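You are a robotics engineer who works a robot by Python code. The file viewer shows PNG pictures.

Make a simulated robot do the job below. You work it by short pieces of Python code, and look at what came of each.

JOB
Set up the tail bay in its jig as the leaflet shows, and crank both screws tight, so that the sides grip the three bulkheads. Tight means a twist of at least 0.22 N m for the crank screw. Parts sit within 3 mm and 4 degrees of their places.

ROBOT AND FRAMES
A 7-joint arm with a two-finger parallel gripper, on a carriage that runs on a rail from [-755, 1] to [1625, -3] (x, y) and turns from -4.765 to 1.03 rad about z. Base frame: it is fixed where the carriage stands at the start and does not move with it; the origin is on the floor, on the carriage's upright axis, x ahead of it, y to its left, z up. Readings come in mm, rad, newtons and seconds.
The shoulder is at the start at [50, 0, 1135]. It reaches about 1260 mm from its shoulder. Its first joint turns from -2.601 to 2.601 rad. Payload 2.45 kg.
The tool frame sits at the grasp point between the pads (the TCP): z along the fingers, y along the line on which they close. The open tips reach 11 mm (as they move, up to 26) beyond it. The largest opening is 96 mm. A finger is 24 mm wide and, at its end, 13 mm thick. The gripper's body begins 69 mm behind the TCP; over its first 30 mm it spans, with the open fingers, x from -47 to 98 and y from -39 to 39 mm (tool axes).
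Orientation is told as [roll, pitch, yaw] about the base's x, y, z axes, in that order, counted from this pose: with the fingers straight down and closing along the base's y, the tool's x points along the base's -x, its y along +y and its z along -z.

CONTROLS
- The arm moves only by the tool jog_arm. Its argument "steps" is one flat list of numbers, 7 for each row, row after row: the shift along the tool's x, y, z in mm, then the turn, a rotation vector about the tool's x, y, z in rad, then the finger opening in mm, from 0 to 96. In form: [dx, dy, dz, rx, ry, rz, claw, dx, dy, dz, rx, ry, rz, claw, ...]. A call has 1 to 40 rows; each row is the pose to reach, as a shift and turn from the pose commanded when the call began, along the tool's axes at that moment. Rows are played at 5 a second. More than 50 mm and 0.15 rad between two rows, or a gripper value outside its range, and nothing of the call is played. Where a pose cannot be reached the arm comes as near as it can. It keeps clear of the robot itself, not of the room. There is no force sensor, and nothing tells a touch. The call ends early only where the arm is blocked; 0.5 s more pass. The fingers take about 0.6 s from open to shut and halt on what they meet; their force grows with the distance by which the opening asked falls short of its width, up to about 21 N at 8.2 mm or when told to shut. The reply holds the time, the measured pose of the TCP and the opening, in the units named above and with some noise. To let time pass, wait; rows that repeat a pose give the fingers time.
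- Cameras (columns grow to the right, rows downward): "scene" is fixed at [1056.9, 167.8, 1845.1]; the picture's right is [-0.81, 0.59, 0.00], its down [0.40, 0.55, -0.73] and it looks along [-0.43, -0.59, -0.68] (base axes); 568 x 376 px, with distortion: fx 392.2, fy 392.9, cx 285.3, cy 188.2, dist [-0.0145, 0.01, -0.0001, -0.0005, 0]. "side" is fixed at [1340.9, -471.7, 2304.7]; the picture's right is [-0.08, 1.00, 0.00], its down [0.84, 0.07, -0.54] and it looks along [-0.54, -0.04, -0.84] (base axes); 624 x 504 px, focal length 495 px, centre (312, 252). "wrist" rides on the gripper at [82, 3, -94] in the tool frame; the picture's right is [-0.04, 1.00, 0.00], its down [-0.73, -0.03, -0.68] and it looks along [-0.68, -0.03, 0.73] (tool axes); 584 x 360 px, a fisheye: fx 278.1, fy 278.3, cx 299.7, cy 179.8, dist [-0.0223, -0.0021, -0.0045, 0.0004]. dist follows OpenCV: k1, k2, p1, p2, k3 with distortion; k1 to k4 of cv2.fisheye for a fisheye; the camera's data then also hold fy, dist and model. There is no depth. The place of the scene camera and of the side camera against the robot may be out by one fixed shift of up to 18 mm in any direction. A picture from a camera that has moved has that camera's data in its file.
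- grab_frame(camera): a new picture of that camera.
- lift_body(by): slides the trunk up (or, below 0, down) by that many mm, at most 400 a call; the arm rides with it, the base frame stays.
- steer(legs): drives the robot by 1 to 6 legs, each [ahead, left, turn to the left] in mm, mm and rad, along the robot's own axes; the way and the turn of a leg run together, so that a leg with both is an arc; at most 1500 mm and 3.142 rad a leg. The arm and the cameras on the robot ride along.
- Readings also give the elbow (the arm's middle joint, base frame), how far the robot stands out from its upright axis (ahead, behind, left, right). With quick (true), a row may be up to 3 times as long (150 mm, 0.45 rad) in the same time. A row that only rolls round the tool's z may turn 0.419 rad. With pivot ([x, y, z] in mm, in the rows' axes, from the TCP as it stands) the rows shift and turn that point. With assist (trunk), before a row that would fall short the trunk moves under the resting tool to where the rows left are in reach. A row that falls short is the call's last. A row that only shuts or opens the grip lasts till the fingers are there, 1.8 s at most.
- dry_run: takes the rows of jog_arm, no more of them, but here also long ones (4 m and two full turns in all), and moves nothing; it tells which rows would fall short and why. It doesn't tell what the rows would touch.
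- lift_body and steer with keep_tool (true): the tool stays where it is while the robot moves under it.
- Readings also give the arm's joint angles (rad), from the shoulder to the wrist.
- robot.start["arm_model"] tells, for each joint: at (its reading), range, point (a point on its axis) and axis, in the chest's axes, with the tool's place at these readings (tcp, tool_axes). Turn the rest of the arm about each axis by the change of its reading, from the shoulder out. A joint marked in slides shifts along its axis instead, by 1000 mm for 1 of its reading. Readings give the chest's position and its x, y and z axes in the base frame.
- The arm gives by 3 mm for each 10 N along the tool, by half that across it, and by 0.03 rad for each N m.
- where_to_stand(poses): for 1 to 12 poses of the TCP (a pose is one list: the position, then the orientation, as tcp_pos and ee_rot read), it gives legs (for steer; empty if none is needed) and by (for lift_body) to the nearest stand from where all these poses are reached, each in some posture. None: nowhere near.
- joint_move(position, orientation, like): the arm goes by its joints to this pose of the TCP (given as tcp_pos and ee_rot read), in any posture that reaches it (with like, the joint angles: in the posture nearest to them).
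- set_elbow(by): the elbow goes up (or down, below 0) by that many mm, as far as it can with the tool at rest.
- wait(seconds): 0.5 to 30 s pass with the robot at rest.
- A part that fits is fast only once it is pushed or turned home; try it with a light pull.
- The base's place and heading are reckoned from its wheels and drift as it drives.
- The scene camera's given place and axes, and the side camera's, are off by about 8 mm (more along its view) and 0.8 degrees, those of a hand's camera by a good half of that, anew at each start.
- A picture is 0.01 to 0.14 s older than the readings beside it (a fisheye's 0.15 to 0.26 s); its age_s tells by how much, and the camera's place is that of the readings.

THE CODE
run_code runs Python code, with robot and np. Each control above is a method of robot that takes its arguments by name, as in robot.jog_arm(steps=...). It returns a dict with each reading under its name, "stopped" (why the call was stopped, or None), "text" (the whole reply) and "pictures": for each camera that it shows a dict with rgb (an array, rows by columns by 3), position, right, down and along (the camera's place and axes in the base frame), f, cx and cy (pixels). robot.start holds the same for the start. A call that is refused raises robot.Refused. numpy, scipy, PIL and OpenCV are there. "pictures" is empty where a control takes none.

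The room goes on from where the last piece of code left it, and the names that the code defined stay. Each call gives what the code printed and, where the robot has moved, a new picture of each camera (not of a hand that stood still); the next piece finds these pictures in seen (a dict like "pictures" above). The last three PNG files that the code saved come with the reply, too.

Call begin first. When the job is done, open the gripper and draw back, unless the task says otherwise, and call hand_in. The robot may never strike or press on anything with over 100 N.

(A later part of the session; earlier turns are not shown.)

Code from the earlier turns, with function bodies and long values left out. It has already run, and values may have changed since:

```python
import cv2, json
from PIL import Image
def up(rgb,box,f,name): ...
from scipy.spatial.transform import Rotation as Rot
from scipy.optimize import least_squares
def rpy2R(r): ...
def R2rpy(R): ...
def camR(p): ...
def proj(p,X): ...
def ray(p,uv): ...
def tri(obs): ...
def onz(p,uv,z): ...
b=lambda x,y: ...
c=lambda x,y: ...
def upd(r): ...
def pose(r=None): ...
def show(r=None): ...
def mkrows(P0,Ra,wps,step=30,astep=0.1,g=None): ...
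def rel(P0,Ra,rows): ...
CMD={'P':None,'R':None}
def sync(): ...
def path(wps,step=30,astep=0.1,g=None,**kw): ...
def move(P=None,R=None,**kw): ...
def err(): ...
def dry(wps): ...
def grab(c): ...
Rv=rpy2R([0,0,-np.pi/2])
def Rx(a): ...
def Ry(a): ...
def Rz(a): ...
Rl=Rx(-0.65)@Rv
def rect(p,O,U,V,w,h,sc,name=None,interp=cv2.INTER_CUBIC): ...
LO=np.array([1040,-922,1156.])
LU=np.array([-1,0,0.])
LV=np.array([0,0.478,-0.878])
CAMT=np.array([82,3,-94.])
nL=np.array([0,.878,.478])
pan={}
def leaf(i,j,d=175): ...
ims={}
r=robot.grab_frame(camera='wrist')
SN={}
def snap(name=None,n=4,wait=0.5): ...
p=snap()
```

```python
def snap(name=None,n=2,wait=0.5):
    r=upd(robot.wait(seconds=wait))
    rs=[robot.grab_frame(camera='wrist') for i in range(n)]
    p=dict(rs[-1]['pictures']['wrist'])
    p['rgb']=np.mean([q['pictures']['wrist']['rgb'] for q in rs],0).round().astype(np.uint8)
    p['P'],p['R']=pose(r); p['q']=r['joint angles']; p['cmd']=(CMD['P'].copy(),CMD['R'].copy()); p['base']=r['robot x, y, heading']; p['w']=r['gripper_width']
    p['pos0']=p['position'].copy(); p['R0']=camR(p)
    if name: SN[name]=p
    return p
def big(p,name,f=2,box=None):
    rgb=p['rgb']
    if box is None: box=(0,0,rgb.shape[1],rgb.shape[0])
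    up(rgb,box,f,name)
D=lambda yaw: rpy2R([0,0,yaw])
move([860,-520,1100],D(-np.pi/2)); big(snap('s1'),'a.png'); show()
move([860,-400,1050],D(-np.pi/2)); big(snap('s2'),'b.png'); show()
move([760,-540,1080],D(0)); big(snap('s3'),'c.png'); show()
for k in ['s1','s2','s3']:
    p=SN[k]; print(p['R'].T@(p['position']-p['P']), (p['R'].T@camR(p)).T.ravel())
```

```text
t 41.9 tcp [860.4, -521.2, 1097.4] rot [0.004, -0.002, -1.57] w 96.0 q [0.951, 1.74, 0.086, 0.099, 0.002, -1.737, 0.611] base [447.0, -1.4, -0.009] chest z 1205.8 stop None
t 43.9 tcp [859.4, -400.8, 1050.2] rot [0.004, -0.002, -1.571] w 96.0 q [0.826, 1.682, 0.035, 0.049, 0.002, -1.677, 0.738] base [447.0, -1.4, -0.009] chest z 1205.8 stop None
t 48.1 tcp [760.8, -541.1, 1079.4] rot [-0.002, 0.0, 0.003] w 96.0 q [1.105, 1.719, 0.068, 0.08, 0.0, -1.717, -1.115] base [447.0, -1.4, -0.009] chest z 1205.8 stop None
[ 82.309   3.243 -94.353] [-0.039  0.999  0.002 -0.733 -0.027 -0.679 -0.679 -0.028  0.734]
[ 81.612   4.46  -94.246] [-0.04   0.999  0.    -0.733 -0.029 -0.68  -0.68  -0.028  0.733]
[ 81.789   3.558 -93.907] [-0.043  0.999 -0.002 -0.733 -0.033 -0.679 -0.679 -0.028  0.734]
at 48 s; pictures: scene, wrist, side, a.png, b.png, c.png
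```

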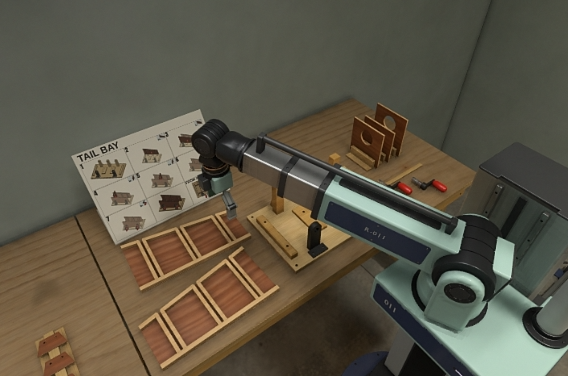

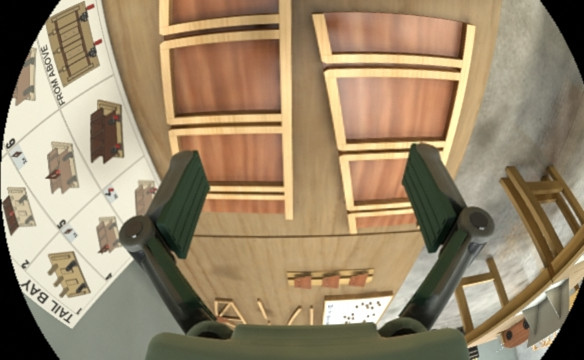

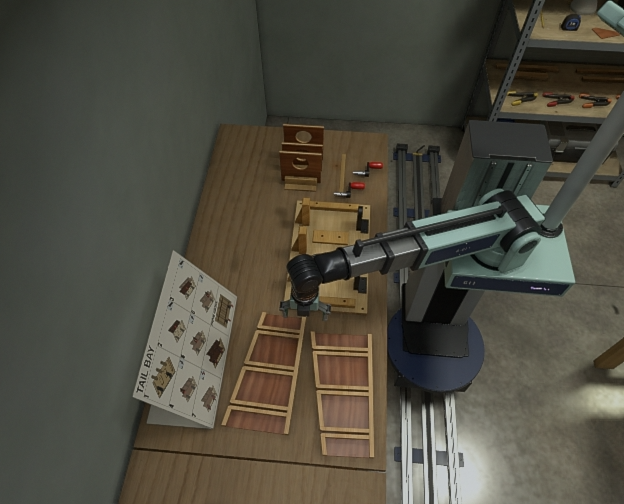

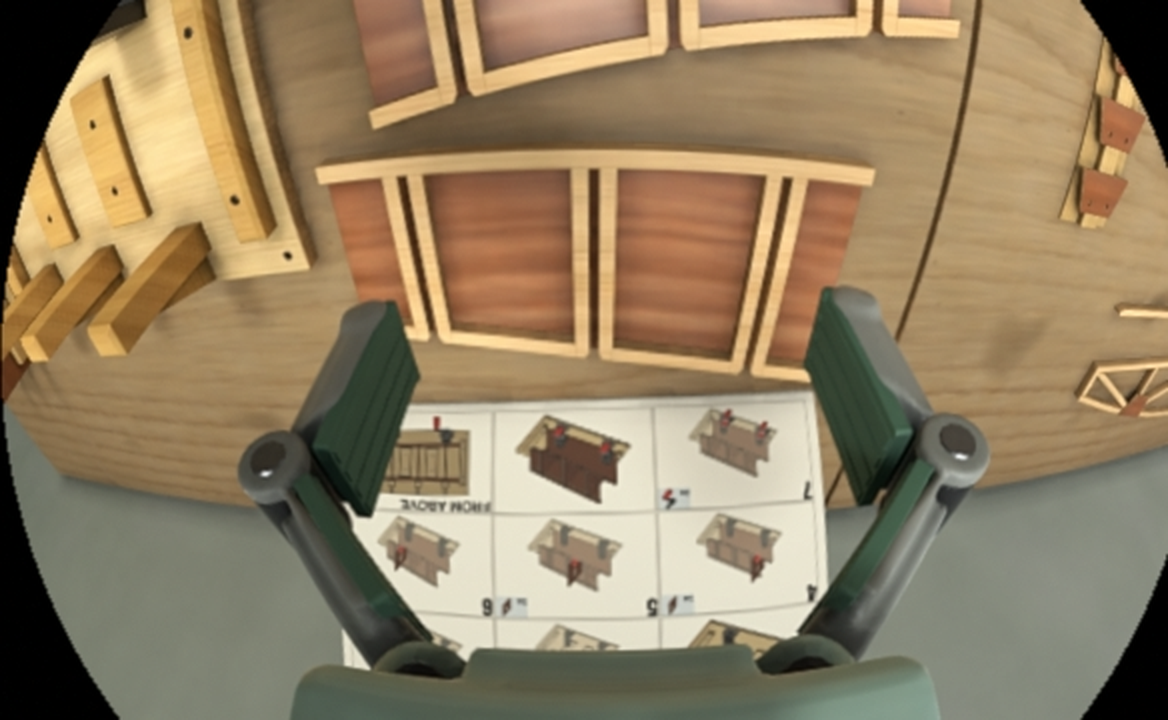

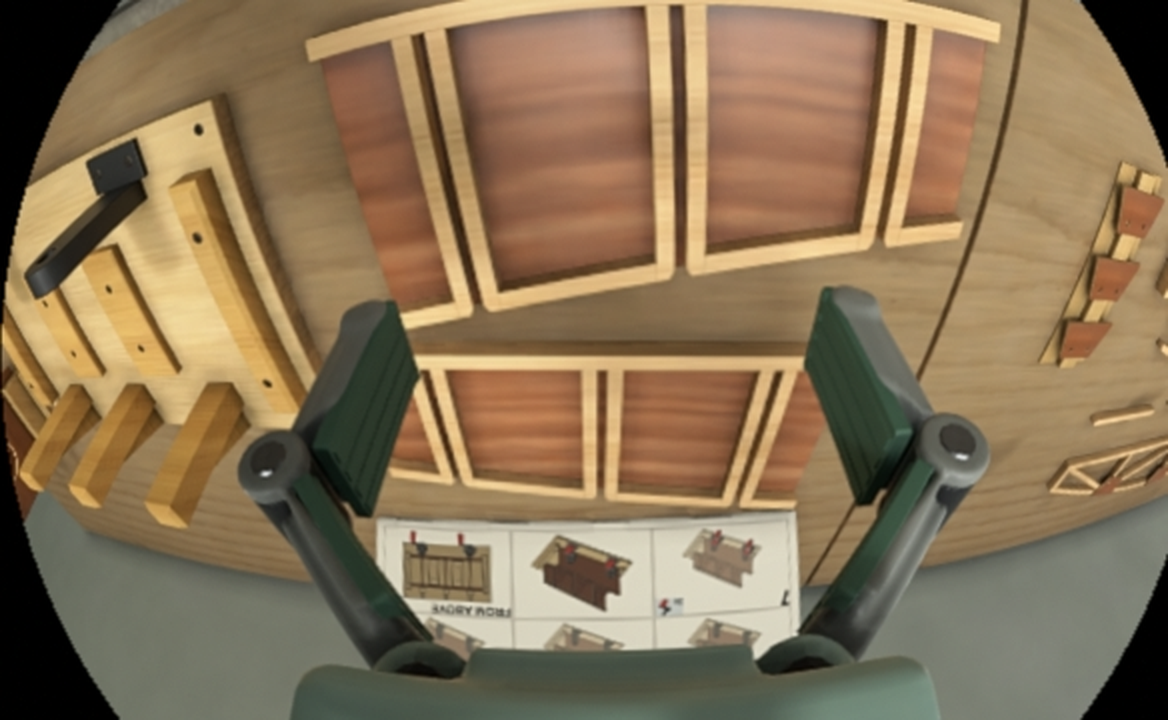

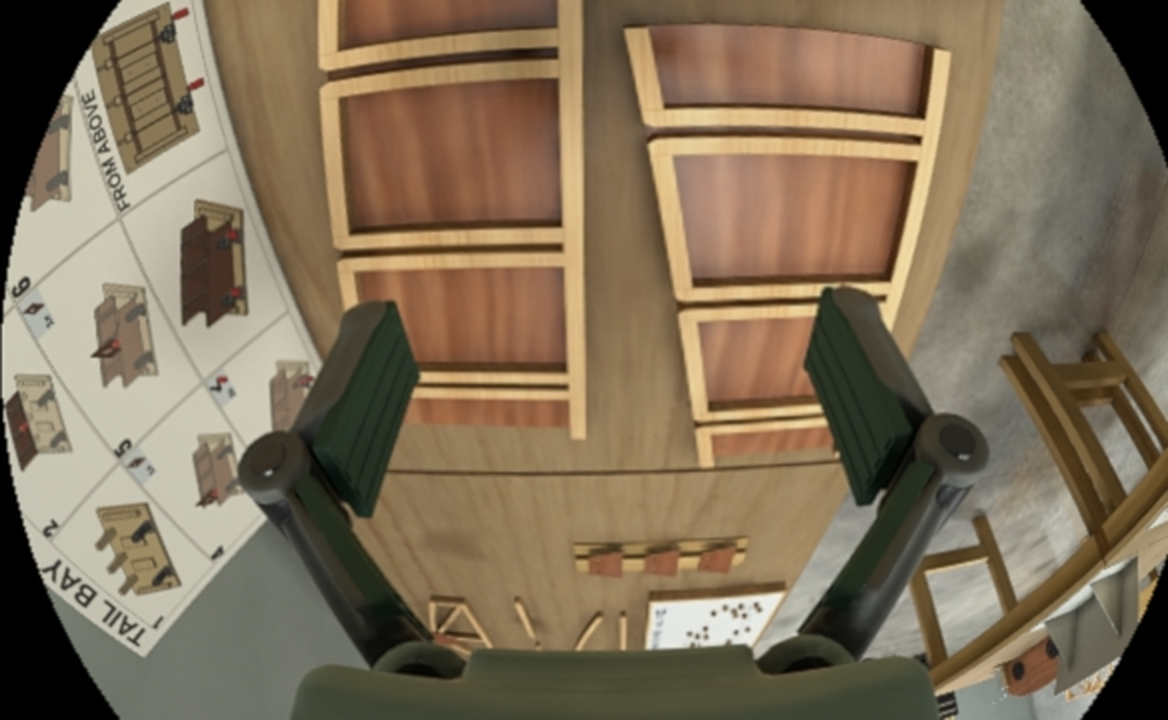

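```python
move([850,-620,1220],D(0)); show()
r=upd(robot.steer(legs=[[-427,0,0]])); show(); sync()
move([300,-490,1180],D(0)); big(snap('j1'),'a.png'); show()
move([425,-400,1150],D(-np.pi/2)); big(snap('j2'),'b.png'); show()
move([550,-490,1180],D(-np.pi)); big(snap('j3'),'c.png'); show()
```

```text
t 50.1 tcp [850.6, -620.7, 1219.7] rot [0.0, 0.0, 0.001] w 96.0 q [1.042, 1.883, 0.14, 0.15, -0.002, -1.883, -1.051] base [447.0, -1.4, -0.009] chest z 1205.8 stop None
t 52.8 tcp [438.2, -614.3, 1219.5] rot [-0.002, 0.0, 0.013] w 96.0 q [1.042, 1.883, 0.14, 0.15, 0.0, -1.881, -1.051] base [26.6, 3.2, 0.004] chest z 1206.1 stop None
t 55.9 tcp [299.5, -489.7, 1182.4] rot [-0.003, -0.002, 0.004] w 96.0 q [1.145, 1.913, 0.051, 0.061, 0.0, -1.911, -1.145] base [26.1, 3.1, 0.004] chest z 1205.8 stop None
t 60.1 tcp [426.2, -400.6, 1151.0] rot [-0.003, 0.0, -1.574] w 96.0 q [0.855, 1.866, 0.044, 0.052, -0.003, -1.868, 0.719] base [26.1, 3.1, 0.004] chest z 1205.8 stop None
t 64.3 tcp [547.9, -490.8, 1182.0] rot [-0.002, -0.003, 3.142] w 96.0 q [0.805, 1.845, 0.12, 0.129, -0.002, -1.848, 2.339] base [26.1, 3.1, 0.004] chest z 1205.8 stop None
at 64 s; pictures: scene, wrist, side, a.png, b.png, c.png
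```

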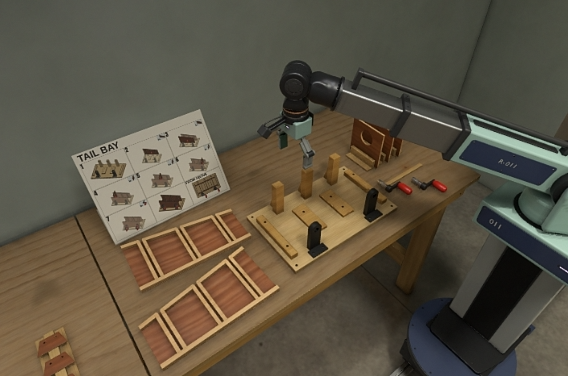

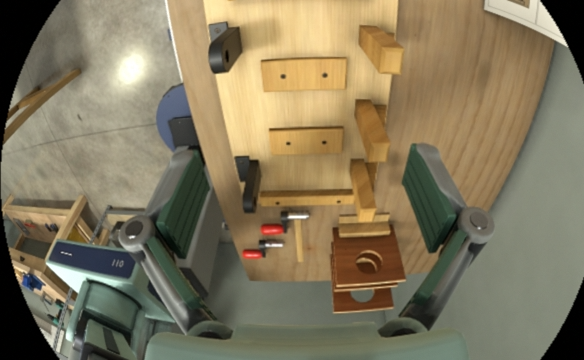

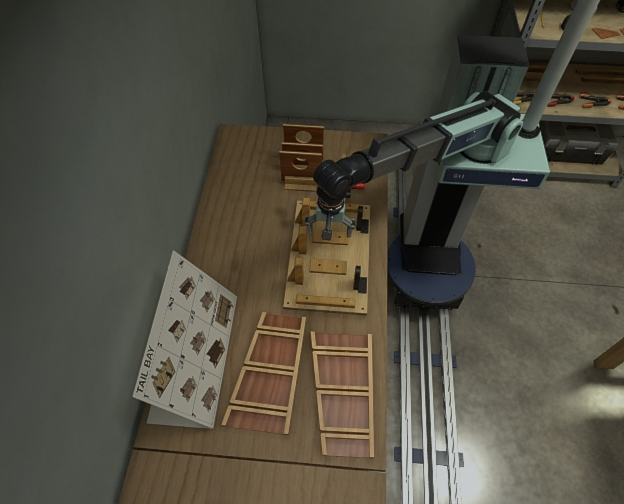

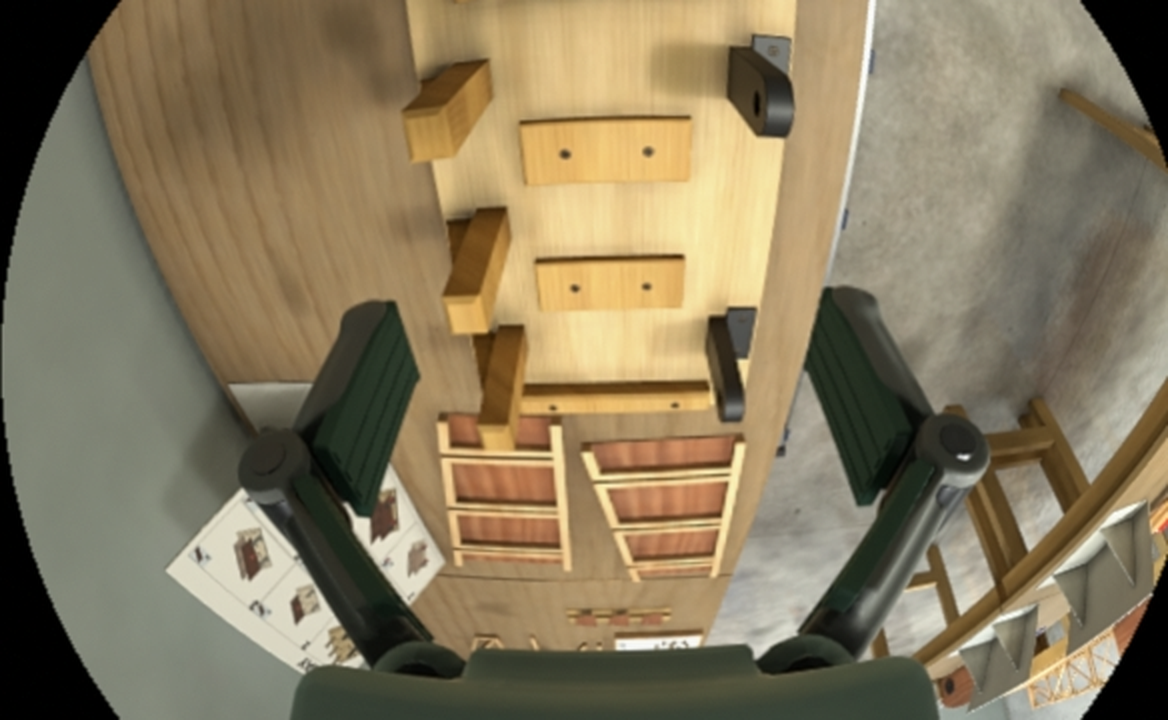

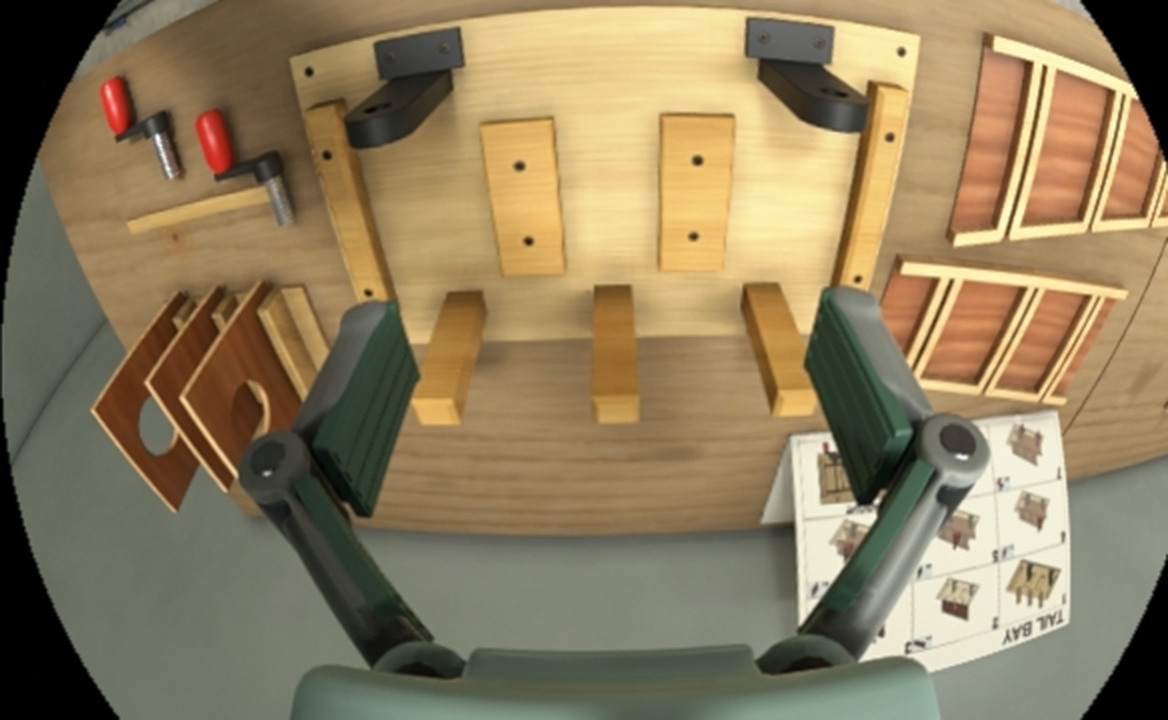

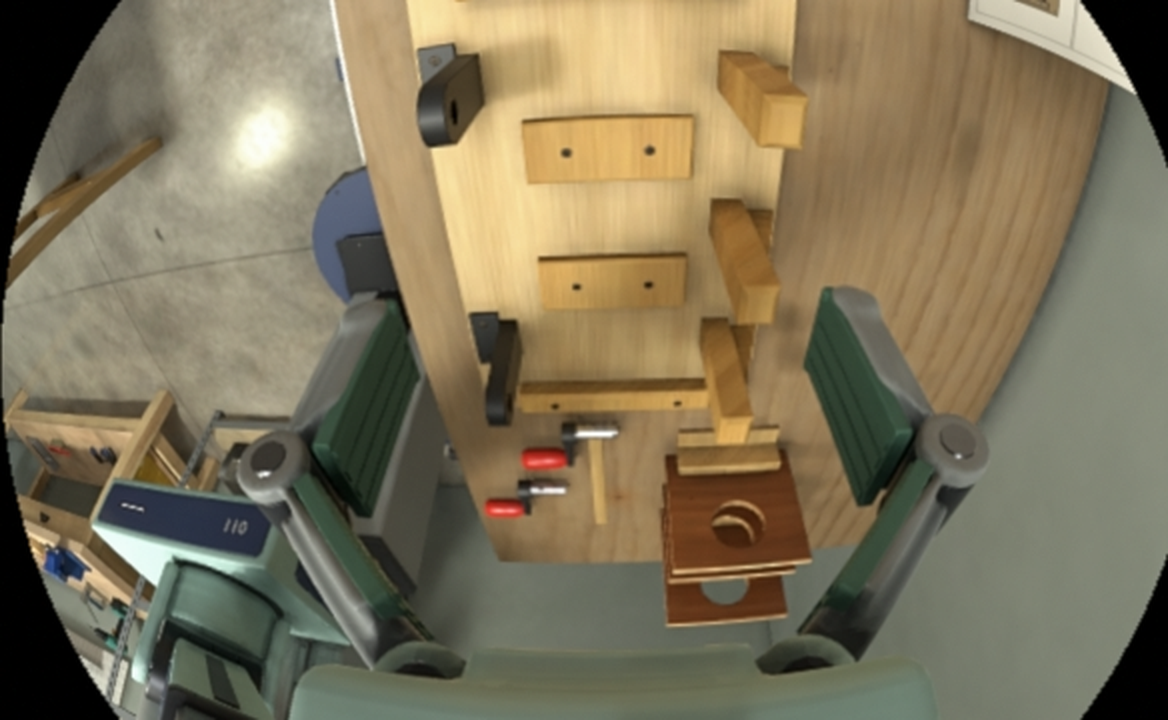

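```python
h=lambda x,y:((x+.5)/2-.5,(y+.5)/2-.5)
dots={}
dots['b1f']=tri([(SN['j1'],h(565,154)),(SN['j2'],h(528,241)),(SN['j3'],h(648,285))])
dots['b1n']=tri([(SN['j1'],h(648,151)),(SN['j2'],h(519,166)),(SN['j3'],h(577,287))])
dots['b2f']=tri([(SN['j1'],h(575,288)),(SN['j2'],h(693,236)),(SN['j3'],h(650,150))])
dots['b2n']=tri([(SN['j1'],h(647,286)),(SN['j2'],h(698,160)),(SN['j3'],h(566,153))])
dots['r1f']=tri([(SN['j2'],h(368,293)),(SN['j3'],h(678,404))])
dots['r1n']=tri([(SN['j2'],h(327,155)),(SN['j3'],h(555,406))])
dots['r2f']=tri([(SN['j1'],h(553,408)),(SN['j2'],h(858,279))])
dots['r2n']=tri([(SN['j1'],h(675,405)),(SN['j2'],h(890,137))])
for k,v in dots.items(): print(k,v)
views=[([470,-490,1110],D(-np.pi)),([520,-520,1120],Ry(0.0)@D(-np.pi*0.8)),([500,-420,1100],D(-np.pi*0.7)),
([425,-470,1090],Rx(0.25)@D(-np.pi/2)),([425,-380,1100],Rx(-0.3)@D(-np.pi/2)),([350,-430,1100],D(-np.pi*0.25)),([380,-490,1090],D(0)),
([360,-490,1100],Ry(0.3)@D(0)),([360,-540,1110],D(np.pi*0.22)),([425,-560,1120],Rx(-0.2)@D(np.pi*0.42))]
for i,(P,R) in enumerate(views):
    move(P,R); snap('k%d'%i); show()
Image.fromarray(np.vstack([np.hstack([SN['k%d'%(i*3+j)]['rgb'] for j in range(3)]) for i in range(3)])).save('a.png')
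```

```text
b1f (array([ 365.826, -519.705,  899.495]), [1.8, 0.6, 1.3])
b1n (array([ 365.642, -460.625,  898.852]), [1.9, 1.0, 1.5])
b2f (array([ 485.098, -520.06 ,  899.112]), [1.7, 0.4, 1.9])
b2n (array([ 485.138, -460.225,  899.191]), [1.7, 0.9, 1.8])
r1f (array([ 232.895, -551.683,  910.59 ]), [1.2, 1.0])
r1n (array([ 234.432, -431.791,  910.619]), [1.0, 0.7])
r2f (array([ 616.693, -547.419,  913.175]), [0.5, 0.6])
r2n (array([ 616.215, -428.942,  913.438]), [0.5, 0.7])
t 66.1 tcp [471.1, -492.1, 1112.3] rot [0.0, -0.004, 3.141] w 96.0 q [0.895, 1.763, 0.087, 0.096, -0.002, -1.766, 2.248] base [26.1, 3.1, 0.004] chest z 1205.8 stop None
t 68.5 tcp [519.7, -520.1, 1124.1] rot [-0.004, 0.003, -2.511] w 96.0 q [0.867, 1.763, 0.115, 0.124, 0.003, -1.766, 1.649] base [26.1, 3.1, 0.004] chest z 1205.8 stop None
t 70.2 tcp [499.8, -419.2, 1101.6] rot [-0.001, 0.002, -2.199] w 96.0 q [0.784, 1.758, 0.07, 0.079, 0.0, -1.759, 1.421] base [26.1, 3.2, 0.004] chest z 1205.8 stop None
t 72.5 tcp [426.5, -470.7, 1092.9] rot [-0.001, 0.253, -1.573] w 96.0 q [0.984, 1.723, 0.086, 0.094, 0.148, -1.93, 0.628] base [26.1, 3.1, 0.004] chest z 1205.8 stop None
t 74.8 tcp [425.4, -381.7, 1102.0] rot [0.006, -0.297, -1.576] w 96.0 q [0.74, 1.785, 0.007, 0.016, -0.215, -1.578, 0.813] base [26.1, 3.2, 0.004] chest z 1205.8 stop None
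t 77.5 tcp [350.7, -429.3, 1101.8] rot [0.003, 0.0, -0.784] w 96.0 q [1.005, 1.787, 0.028, 0.035, 0.003, -1.787, -0.216] base [26.1, 3.1, 0.004] chest z 1205.8 stop None
t 80.2 tcp [379.8, -490.4, 1091.2] rot [0.008, 0.0, 0.003] w 96.0 q [1.019, 1.745, 0.059, 0.068, 0.003, -1.751, -1.018] base [26.1, 3.1, 0.004] chest z 1205.8 stop None
t 81.8 tcp [360.5, -490.0, 1101.8] rot [0.002, 0.304, 0.002] w 96.0 q [0.955, 1.74, 0.072, 0.079, -0.26, -1.909, -1.019] base [26.1, 3.1, 0.004] chest z 1205.8 stop None
t 84.4 tcp [359.3, -539.8, 1113.2] rot [0.005, -0.001, 0.692] w 96.0 q [1.089, 1.768, 0.079, 0.086, 0.002, -1.773, -1.777] base [26.1, 3.1, 0.004] chest z 1205.8 stop None
t 86.8 tcp [424.6, -560.4, 1120.6] rot [-0.049, 0.191, 1.312] w 96.0 q [0.979, 1.772, 0.086, 0.093, -0.11, -1.607, -2.306] base [26.1, 3.1, 0.004] chest z 1205.8 stop None
at 87 s; pictures: scene, wrist, side, a.png
```

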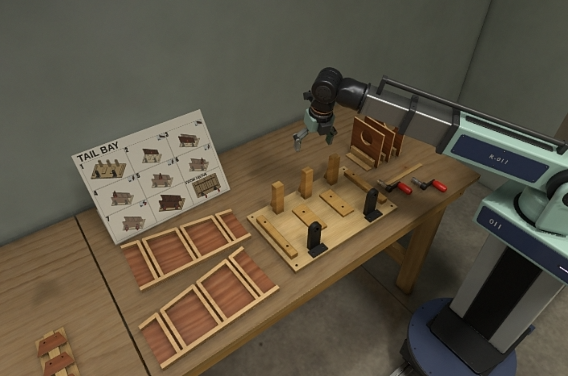

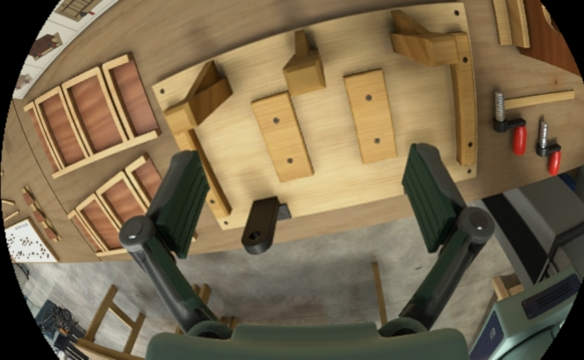

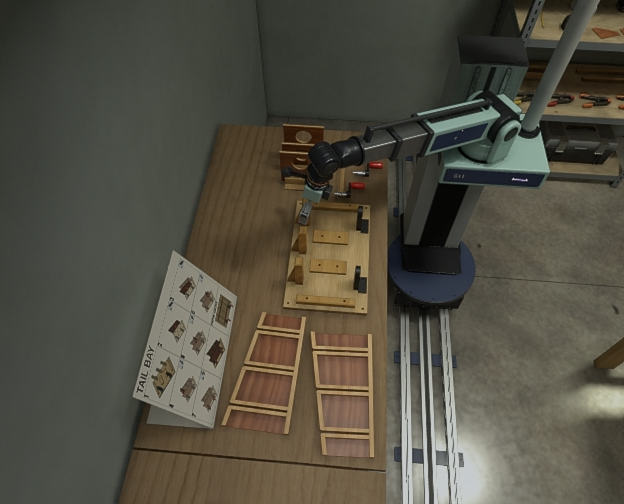

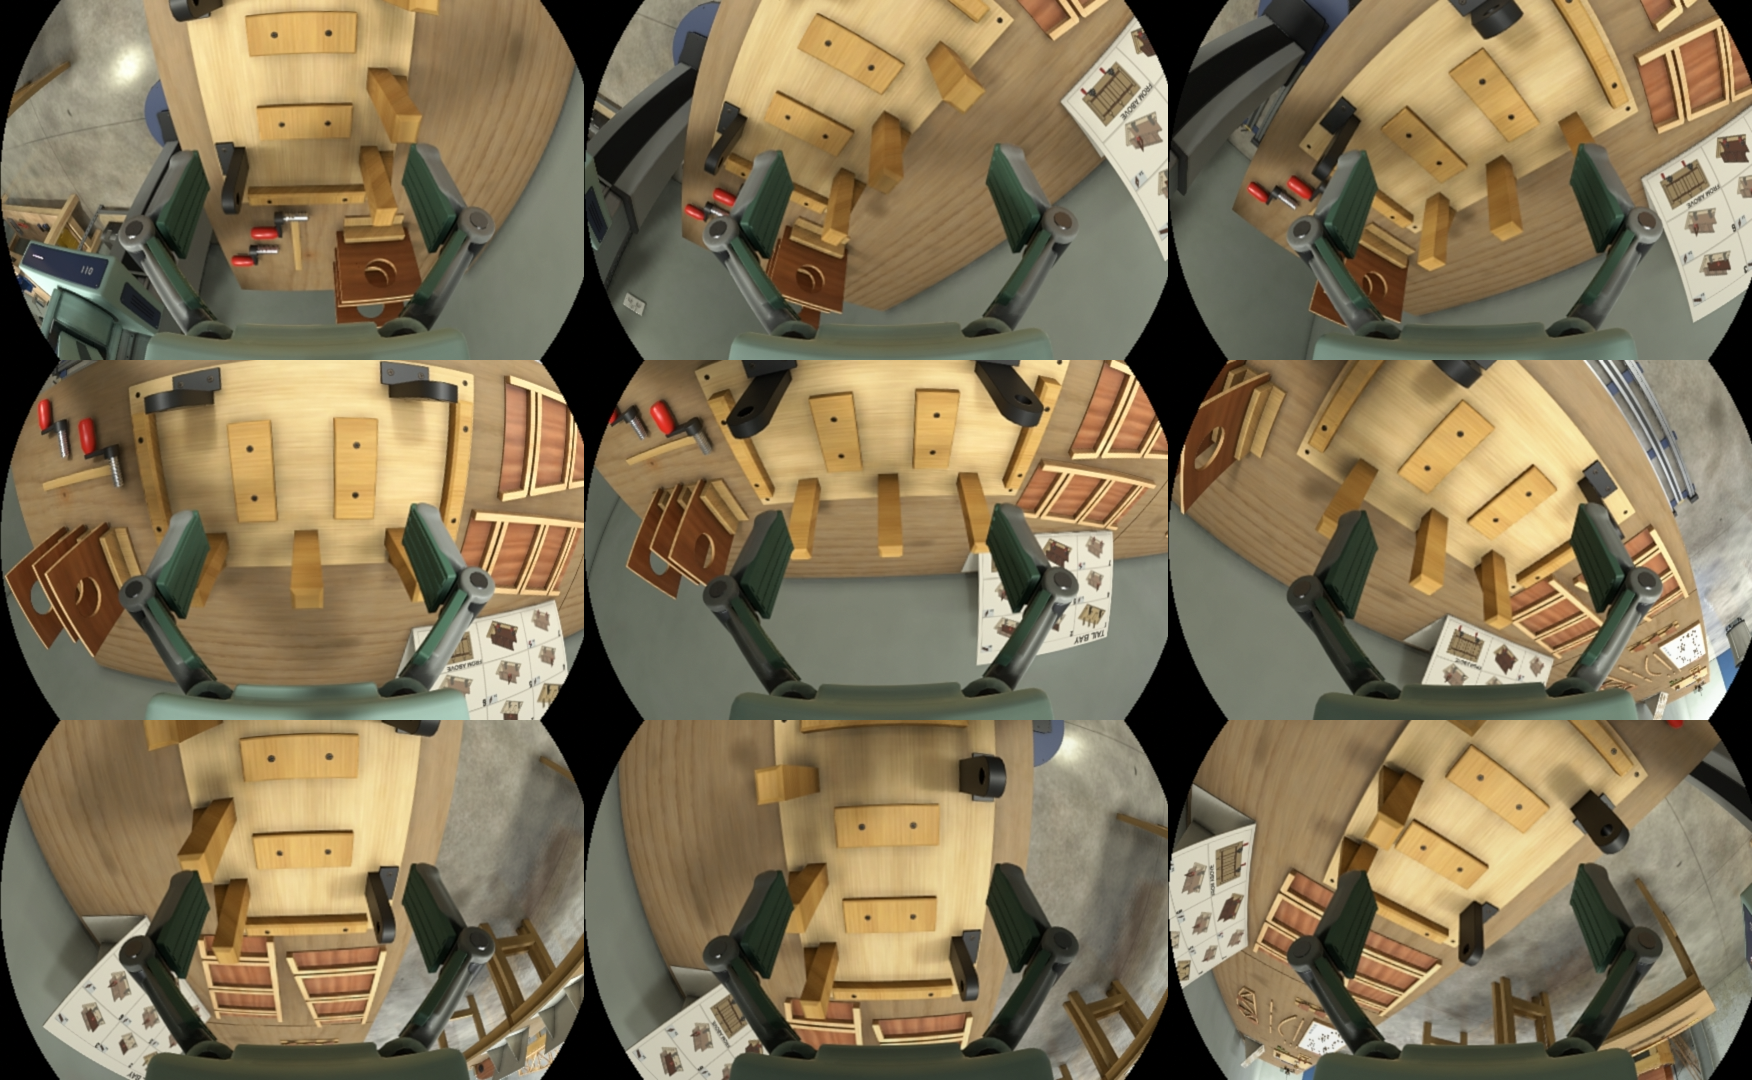

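```python
from scipy import ndimage as ndi
DP={k:v[0] for k,v in dots.items()}
DP['cNR']=onz(SN['j2'],h(308,71),894)[0]; DP['cNL']=onz(SN['j2'],h(901,51),894)[0]
DP['cFL']=onz(SN['k9'],(161,91),894)[0]; DP['cFR']=onz(SN['k9'],(457,12),894)[0]
def finddot(p,uv,rad=5):
    g=p['rgb'][...,0].astype(float); H,W=g.shape
    u,v=int(round(uv[0])),int(round(uv[1]))
    if not(6<u<W-7 and 5<v<H-6): return None
    sm=ndi.gaussian_filter(g,1.2); bg=ndi.median_filter(g[max(0,v-16):v+17,max(0,u-16):u+17],11)
    B=np.zeros_like(g); B[max(0,v-16):v+17,max(0,u-16):u+17]=bg
    d=(B-sm)/(B+10); y0,x0=max(0,v-rad),max(0,u-rad)
    w=d[y0:v+rad+1,x0:u+rad+1]; i,j=np.unravel_index(w.argmax(),w.shape); v,u=y0+i,x0+j
    if w.max()<0.25 or B[v,u]<120 or v<5: return None
    dd=((B-g)/(B+10))[v-5:v+6,u-5:u+6]; lab,n=ndi.label(dd>0.4*dd[4:7,4:7].max()); m=lab==lab[5,5]
    if lab[5,5]==0 or m[0].any() or m[-1].any() or m[:,0].any() or m[:,-1].any(): return None
    ww=np.clip(dd,0,0.6)*ndi.binary_dilation(m); cy,cx=ndi.center_of_mass(ww)
    return np.array([u-5+cx,v-5+cy])
keys=['j1','j2','j3']+['k%d'%i for i in range(10)]
OBS=[]
for k in keys:
    for d,X in DP.items():
        uv=finddot(SN[k],proj(SN[k],X)[0])
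        if uv is not None: OBS.append((k,d,uv))
print(len(OBS))
# nominal camera in tool frame
allk=list(SN)
TC0=np.mean([SN[k]['R'].T@(SN[k]['pos0']-SN[k]['P']) for k in allk],0)
RC0=Rot.from_matrix([SN[k]['R'].T@SN[k]['R0'] for k in allk]).mean().as_matrix()
print(TC0,RC0.T)
dn=list(DP)
def fitcal(mode,intr=False):
    def camof(p,x):
        q=dict(p)
        if mode=='cam': Rc,Pc=p['R0'],p['pos0']
        else: Rc,Pc=p['R']@RC0,p['P']+p['R']@TC0
        q['position']=Pc+Rc@x[:3]; Rn=Rc@Rot.from_rotvec(x[3:6]).as_matrix(); q['right'],q['down'],q['along']=Rn.T
        if intr: q['f']=p['f']*(1+x[6]); q['fy']=p['fy']*(1+x[6]); q['cx']=p['cx']+x[7]; q['cy']=p['cy']+x[8]
        return q
    def res(x):
        cs={k:camof(SN[k],x) for k in keys}; X=x[9:].reshape(-1,3)
        return np.concatenate([proj(cs[k],X[dn.index(d)])[0]-uv for k,d,uv in OBS]+[x[6:9]*1e-3])
    x0=np.r_[np.zeros(9),np.array([DP[d] for d in dn]).ravel()]
    o=least_squares(res,x0,loss='soft_l1',f_scale=0.5,x_scale='jac')
    e=np.linalg.norm(o.fun[:-3].reshape(-1,2),axis=1)
    print(mode,intr,'x',o.x[:3],o.x[3:6]*1000,o.x[6:9],'med',np.median(e),'rms',np.sqrt((e**2).mean()),'max',e.max())
    return o,e
for m in ['cam','tcp']:
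    for it in [False,True]: o,e=fitcal(m,it)
o,e=fitcal('cam')
for d,X in zip(dn,o.x[9:].reshape(-1,3)): print(d,X)
```

```text
101
[ 82.29    3.201 -93.581] [[-0.041  0.999  0.   ]
 [-0.733 -0.03  -0.68 ]
 [-0.679 -0.028  0.734]]
cam False x [-1.38  -1.269  5.562] [ 7.693 -1.983 -3.752] [ 0. -0.  0.] med 0.4149082713718103 rms 0.500679164006761 max 1.1143647189214134
cam True x [-1.228  0.186  6.335] [-4.558  5.389 -2.71 ] [-0.001  2.108  4.338] med 0.3784015375511508 rms 0.4808609507035545 max 1.1103775049591251
tcp False x [-1.335 -0.921  3.749] [ 8.987 -3.859  0.939] [ 0. -0.  0.] med 0.47339039204653516 rms 0.5945370732063883 max 1.2414497413892815
tcp True x [-1.051  0.963  5.251] [-4.691 11.485  2.656] [-0.003  4.383  5.069] med 0.491608224661135 rms 0.5617478096486107 max 1.2585349978208165
cam False x [-1.38  -1.269  5.562] [ 7.693 -1.983 -3.752] [ 0. -0.  0.] med 0.4149082713718103 rms 0.500679164006761 max 1.1143647189214134
b1f [ 364.995 -520.13   891.561]
b1n [ 364.952 -460.678  891.533]
b2f [ 483.977 -520.208  891.175]
b2n [ 484.037 -460.729  891.187]
r1f [ 232.265 -549.761  902.783]
r1n [ 231.587 -430.68   902.023]
r2f [ 617.148 -550.407  901.401]
r2n [ 616.524 -430.62   902.389]
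cNR [ 220.386 -371.263  880.348]
cNL [ 627.112 -371.065  880.689]
cFL [ 628.015 -609.486  880.326]
cFR [ 221.107 -609.025  881.172]
at 87 s; pictures: none, as the robot has not moved
```

```python
def avgpose(p,wc=0.5):
    Rc2,Pc2=p['R']@RC0,p['P']+p['R']@TC0
    rv=Rot.from_matrix(p['R0'].T@Rc2).as_rotvec()
    return p['R0']@Rot.from_rotvec(rv*(1-wc)).as_matrix(), p['pos0']*wc+Pc2*(1-wc)
def setcam(p,Pc,Rc):
    q=dict(p); q['position']=Pc; q['right'],q['down'],q['along']=Rc.T; return q
def fit2(wc,sp=0.4,sr=0.0015,spx=0.15):
    base={k:avgpose(SN[k],wc) for k in keys}; nk=len(keys)
    def res(x):
        X=x[6:6+3*len(dn)].reshape(-1,3); dv=x[6+3*len(dn):].reshape(-1,6); cs={}
        for i,k in enumerate(keys):
            Rc,Pc=base[k]; Rt=Rc@RC0.T; Pt=Pc-Rt@TC0
            Rt=Rt@Rot.from_rotvec(dv[i,3:]).as_matrix(); Pt=Pt+dv[i,:3]
            Rc=Rt@RC0; Pc=Pt+Rt@TC0
            cs[k]=setcam(SN[k],Pc+Rc@x[:3],Rc@Rot.from_rotvec(x[3:6]).as_matrix())
        return np.concatenate([(proj(cs[k],X[dn.index(d)])[0]-uv)/spx for k,d,uv in OBS]+[(dv/np.r_[[sp]*3,[sr]*3]).ravel()])
    x0=np.r_[np.zeros(6),np.array([DP[d] for d in dn]).ravel(),np.zeros(6*nk)]
    o=least_squares(res,x0,x_scale='jac')
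    C=np.linalg.inv(o.jac.T@o.jac); sd=np.sqrt(np.diag(C))
    e=o.fun[:2*len(OBS)]*spx; dv=o.x[6+3*len(dn):].reshape(-1,6)
    print(wc,'cost',o.cost,'x',o.x[:3],o.x[3:6]*1000,'sd',sd[:3],sd[3:6]*1000,'px rms',e.std(),'dv',dv[:,:3].std(0),dv[:,3:].std(0)*1000)
    return o
for wc in [0,0.5,1]: o=fit2(wc)
o=fit2(0.7)
for d,X in zip(dn,o.x[6:6+3*len(dn)].reshape(-1,3)): print(d,X)
print(np.array([np.r_[SN[k]['R'].T@(SN[k]['pos0']-SN[k]['P'])-TC0,1000*Rot.from_matrix(SN[k]['R'].T@SN[k]['R0']@RC0.T).as_rotvec()] for k in keys]))
```

```text
0 cost 53.370333888105904 x [-1.791 -2.146  4.149] [ 5.443 -1.593 -2.142] sd [0.501 0.663 1.178] [0.759 1.951 2.337] px rms 0.06909326367235433 dv [0.42  0.319 0.563] [0.81  1.302 0.583]
0.5 cost 31.885013760160213 x [-1.797 -2.103  3.866] [ 5.48  -1.195 -2.495] sd [0.501 0.662 1.178] [0.759 1.949 2.336] px rms 0.06059052240141355 dv [0.271 0.209 0.407] [0.516 0.905 0.519]
1 cost 35.70660981624291 x [-1.802 -2.07   3.571] [ 5.517 -0.798 -2.847] sd [0.501 0.662 1.178] [0.758 1.947 2.334] px rms 0.05957909094766402 dv [0.264 0.258 0.434] [0.693 1.01  0.884]
0.7 cost 30.378453091662642 x [-1.799 -2.089  3.749] [ 5.495 -1.036 -2.636] sd [0.501 0.662 1.178] [0.759 1.948 2.335] px rms 0.05920385339273739 dv [0.245 0.207 0.392] [0.529 0.877 0.636]
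b1f [ 364.556 -520.478  890.356]
b1n [ 364.556 -460.559  890.307]
b2f [ 484.485 -520.562  890.153]
b2n [ 484.542 -460.614  890.262]
r1f [ 230.857 -550.333  901.641]
r1n [ 230.809 -430.524  901.276]
r2f [ 618.7   -550.73   900.895]
r2n [ 618.784 -430.419  901.158]
cNR [ 219.701 -370.688  879.348]
cNL [ 630.009 -370.437  878.812]
cFL [ 629.641 -610.613  879.078]
cFR [ 219.75  -610.174  879.652]
[[-0.39   0.248  0.506 -1.073  0.73  -1.   ]
 [-0.183 -1.646 -0.524  0.826 -0.919 -2.478]
 [ 1.927 -0.455 -0.678 -0.345  0.277  1.218]
 [-0.16  -0.55   0.552  0.96   1.791 -1.126]
 [ 0.825  0.321  1.315  1.21   0.22   0.973]
 [-0.265  0.296 -1.559 -1.306 -1.606  2.75 ]
 [ 0.754 -0.92   0.915  0.565  1.233 -0.048]
 [ 1.062 -0.195 -0.411 -1.022 -1.055  0.478]
 [-0.835  0.304  0.191  0.418 -0.608  0.458]
 [-0.298  0.394  0.007  0.402  1.177  1.122]
 [ 0.014 -0.113 -0.071 -0.462  0.515 -0.205]
 [-0.711  0.261  1.716 -0.031 -0.719 -0.896]
 [-0.581  0.394 -0.196 -0.292 -1.388 -1.093]]
at 87 s; pictures: none, as the robot has not moved
```

```python
CAL=o.x[:6].copy(); DP={d:X for d,X in zip(dn,o.x[6:6+3*len(dn)].reshape(-1,3))}
dvs=o.x[6+3*len(dn):].reshape(-1,6)
TC=TC0+RC0@CAL[:3]; RC=RC0@Rot.from_rotvec(CAL[3:]).as_matrix(); print(TC,RC.T)
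def fix(p,dv=np.zeros(6)):
    Rc,Pc=avgpose(p,0.7); Rt=Rc@RC0.T; Pt=Pc-Rt@TC0
    Rt=Rt@Rot.from_rotvec(dv[3:]).as_matrix(); Pt=Pt+dv[:3]
    p['Pt'],p['Rt']=Pt,Rt
    p['position']=Pt+Rt@TC; p['right'],p['down'],p['along']=(Rt@RC).T; return p
for k in SN: fix(SN[k])
for k,dv in zip(keys,dvs): fix(SN[k],dv)
_snap=snap
def snap(name=None,n=2,wait=0.5): return fix(_snap(name,n,wait))
from PIL import ImageDraw
def grid(im,a0,b0,sa,sb,sc,step=10,lab=20):
    # image x axis = a0+sa*u/sc ; y axis = b0+sb*v/sc
    I=Image.fromarray(im); d=ImageDraw.Draw(I,'RGBA'); W,H=I.size
    lo,hi=sorted([a0,a0+sa*W/sc])
    for a in np.arange(np.ceil(lo/step)*step,hi,step):
        u=(a-a0)*sa*sc; L=a%lab==0
        d.line([u,0,u,H if L else 8],fill=(0,255,255,70 if L else 255))
        if L: d.text((u+2,10),'%d'%a,fill=(0,0,255,255))
    lo,hi=sorted([b0,b0+sb*H/sc])
    for a in np.arange(np.ceil(lo/step)*step,hi,step):
        v=(a-b0)*sb*sc; L=a%lab==0
        d.line([0,v,W if L else 8,v],fill=(0,255,255,70 if L else 255))
        if L: d.text((10,v+1),'%d'%a,fill=(0,0,255,255))
    return np.array(I)
def top(p,x0,x1,y0,y1,z,sc=3,name=None,g=True,**kw):
    # seen from above, x to the right, y up
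    im=rect(p,[x0,y1,z],[1,0,0],[0,-1,0],x1-x0,y1-y0,sc)
    if g: im=grid(im,x0,y1,1,-1,sc,**kw)
    if name: Image.fromarray(im).save(name)
    return im
top(SN['k3'],200,650,-630,-350,878.5,3,'a.png'); top(SN['k9'],200,650,-630,-350,878.5,3,'b.png'); top(SN['j2'],200,650,-630,-350,900.5,3,'c.png')
```

```text
[ 81.348   1.362 -89.411] [[-0.039  0.999  0.003]
 [-0.737 -0.027 -0.676]
 [-0.675 -0.029  0.737]]
at 87 s; pictures: a.png, b.png, c.png
```

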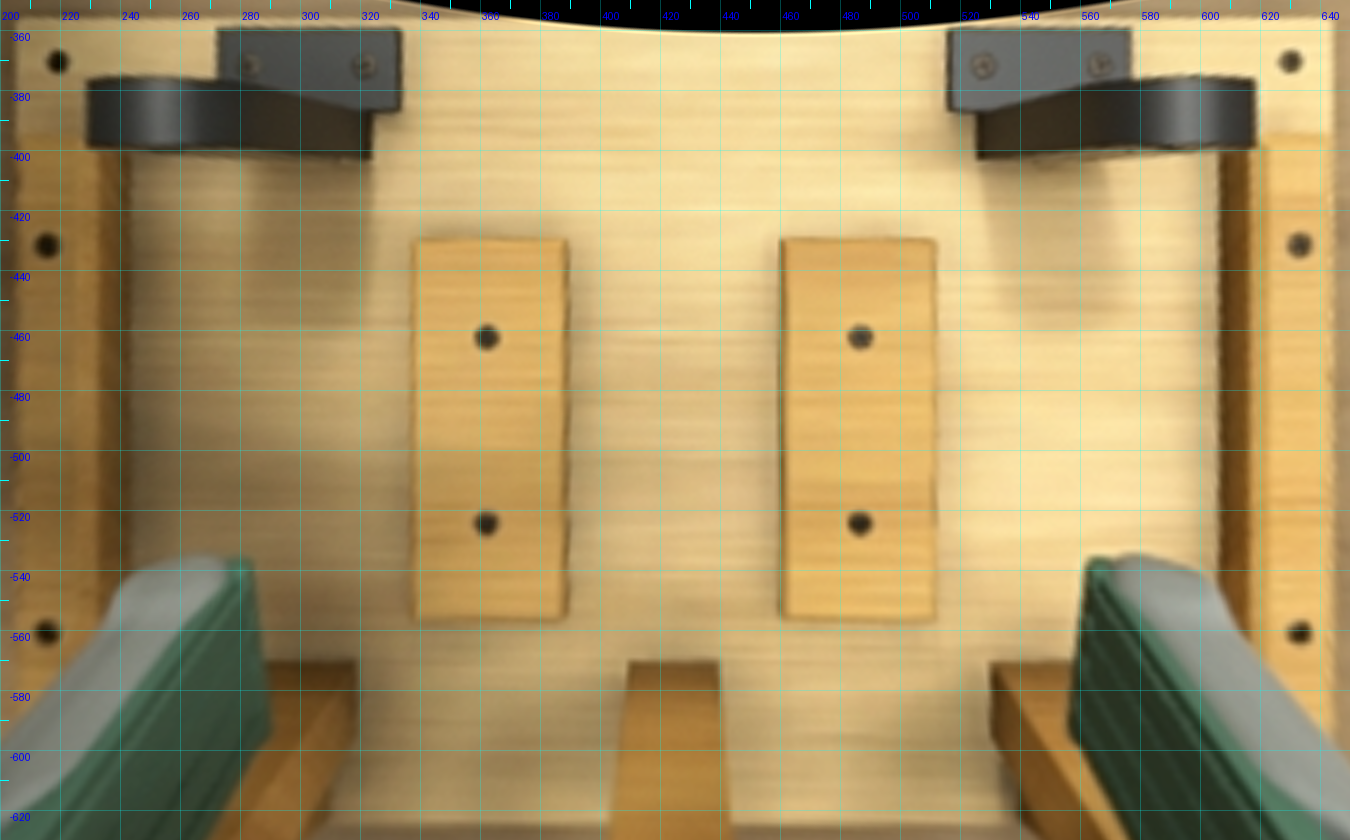

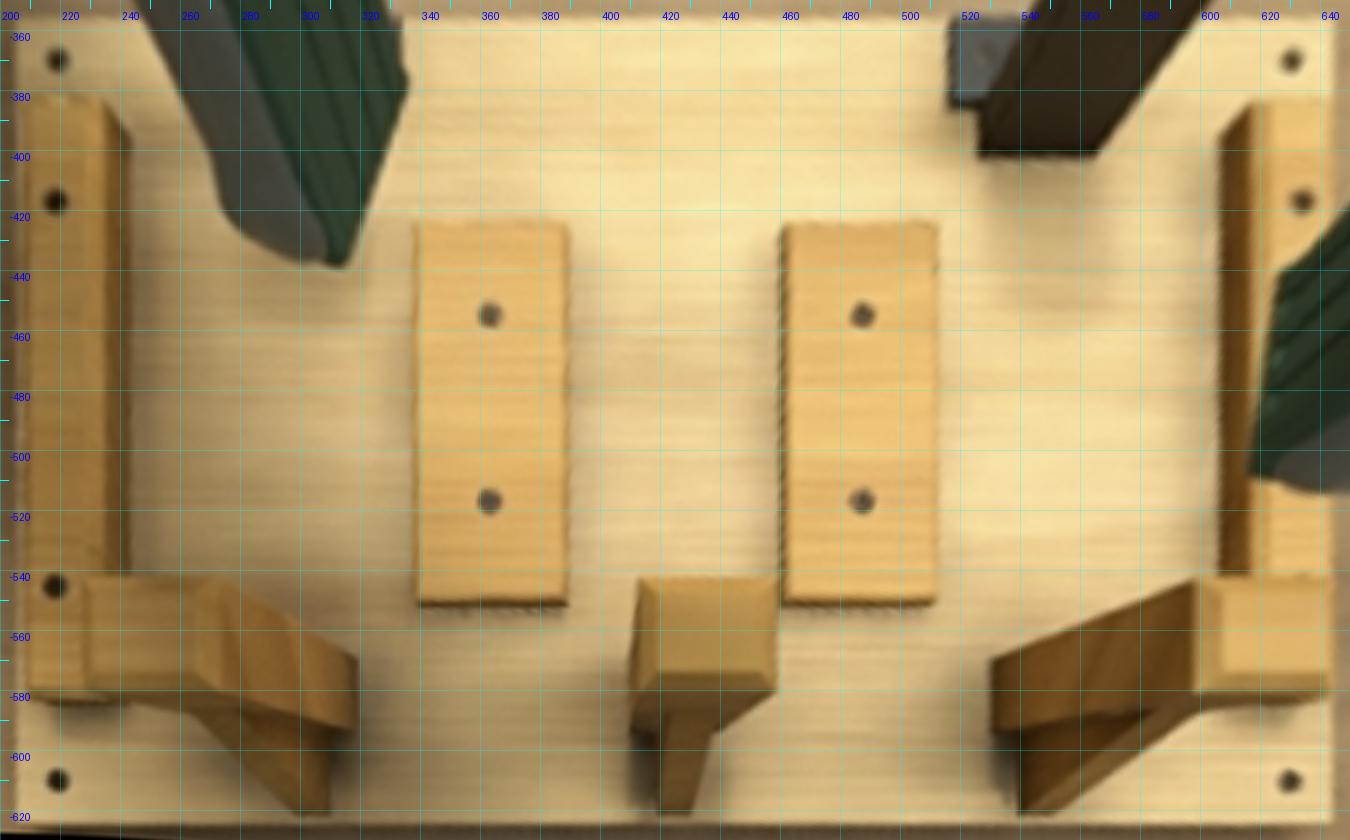

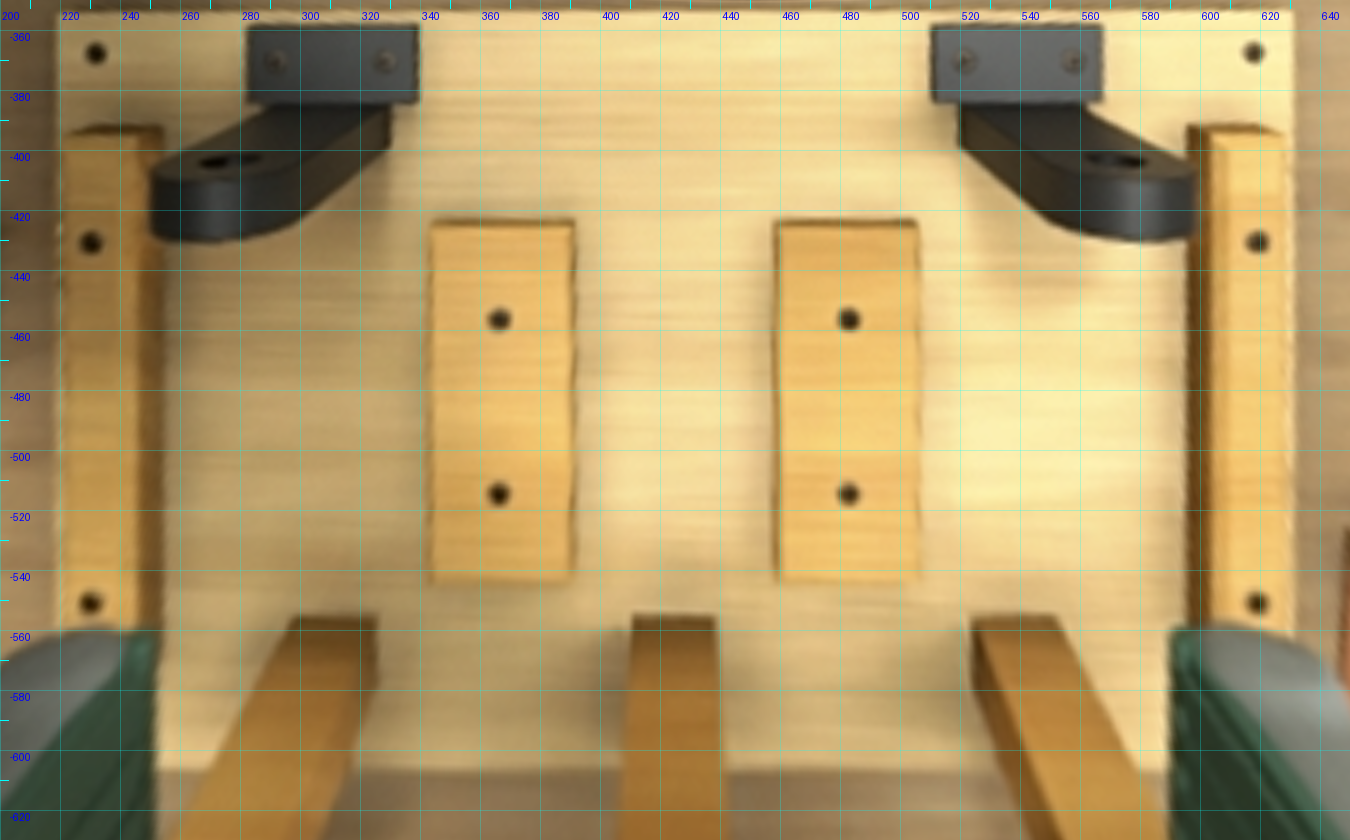

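```python
move([550,-540,1130],D(0)); 
move([720,-540,1080],D(0)); snap('t0'); show()
move([800,-520,1080],D(-np.pi/2)); snap('t1'); show()
move([850,-570,1000],D(-np.pi/2)); snap('t2'); show()
move([850,-380,1000],D(-np.pi/2)); snap('t3'); show()
move([850,-280,1050],D(-np.pi/2)); snap('t4'); show()
move([860,-440,1020],D(0)); snap('t5'); show()
top(SN['t1'],640,1080,-780,-440,879,3,'a.png'); top(SN['t4'],640,1080,-600,-280,879,3,'b.png'); top(SN['t0'],640,1080,-780,-320,879,2.5,'c.png')
```

```text
t 92.2 tcp [721.5, -539.7, 1084.3] rot [-0.002, -0.001, 0.001] w 96.0 q [0.698, 1.681, 0.19, 0.195, 0.0, -1.677, -0.698] base [25.0, -1.0, 0.004] chest z 1205.8 stop None
t 96.4 tcp [800.7, -520.0, 1082.2] rot [-0.002, 0.0, -1.57] w 96.0 q [0.627, 1.674, 0.216, 0.222, -0.002, -1.676, 0.948] base [25.0, -1.0, 0.004] chest z 1205.8 stop None
t 98.3 tcp [849.2, -571.8, 1004.1] rot [-0.002, 0.0, -1.57] w 96.0 q [0.639, 1.587, 0.248, 0.255, -0.002, -1.587, 0.935] base [25.0, -1.0, 0.004] chest z 1205.8 stop None
t 100.6 tcp [849.0, -381.1, 1001.9] rot [-0.003, 0.001, -1.572] w 96.0 q [0.459, 1.587, 0.199, 0.204, -0.002, -1.588, 1.114] base [25.0, -0.9, 0.004] chest z 1205.8 stop None
t 102.5 tcp [849.4, -280.9, 1054.5] rot [-0.003, 0.001, -1.572] w 96.0 q [0.351, 1.648, 0.18, 0.185, -0.002, -1.651, 1.222] base [25.0, -1.0, 0.004] chest z 1205.8 stop None
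t 106.8 tcp [859.5, -440.2, 1021.3] rot [0.002, 0.001, -0.002] w 96.0 q [0.515, 1.606, 0.218, 0.223, 0.003, -1.607, -0.51] base [25.0, -1.0, 0.004] chest z 1205.8 stop None
at 107 s; pictures: scene, wrist, side, a.png, b.png, c.png
```

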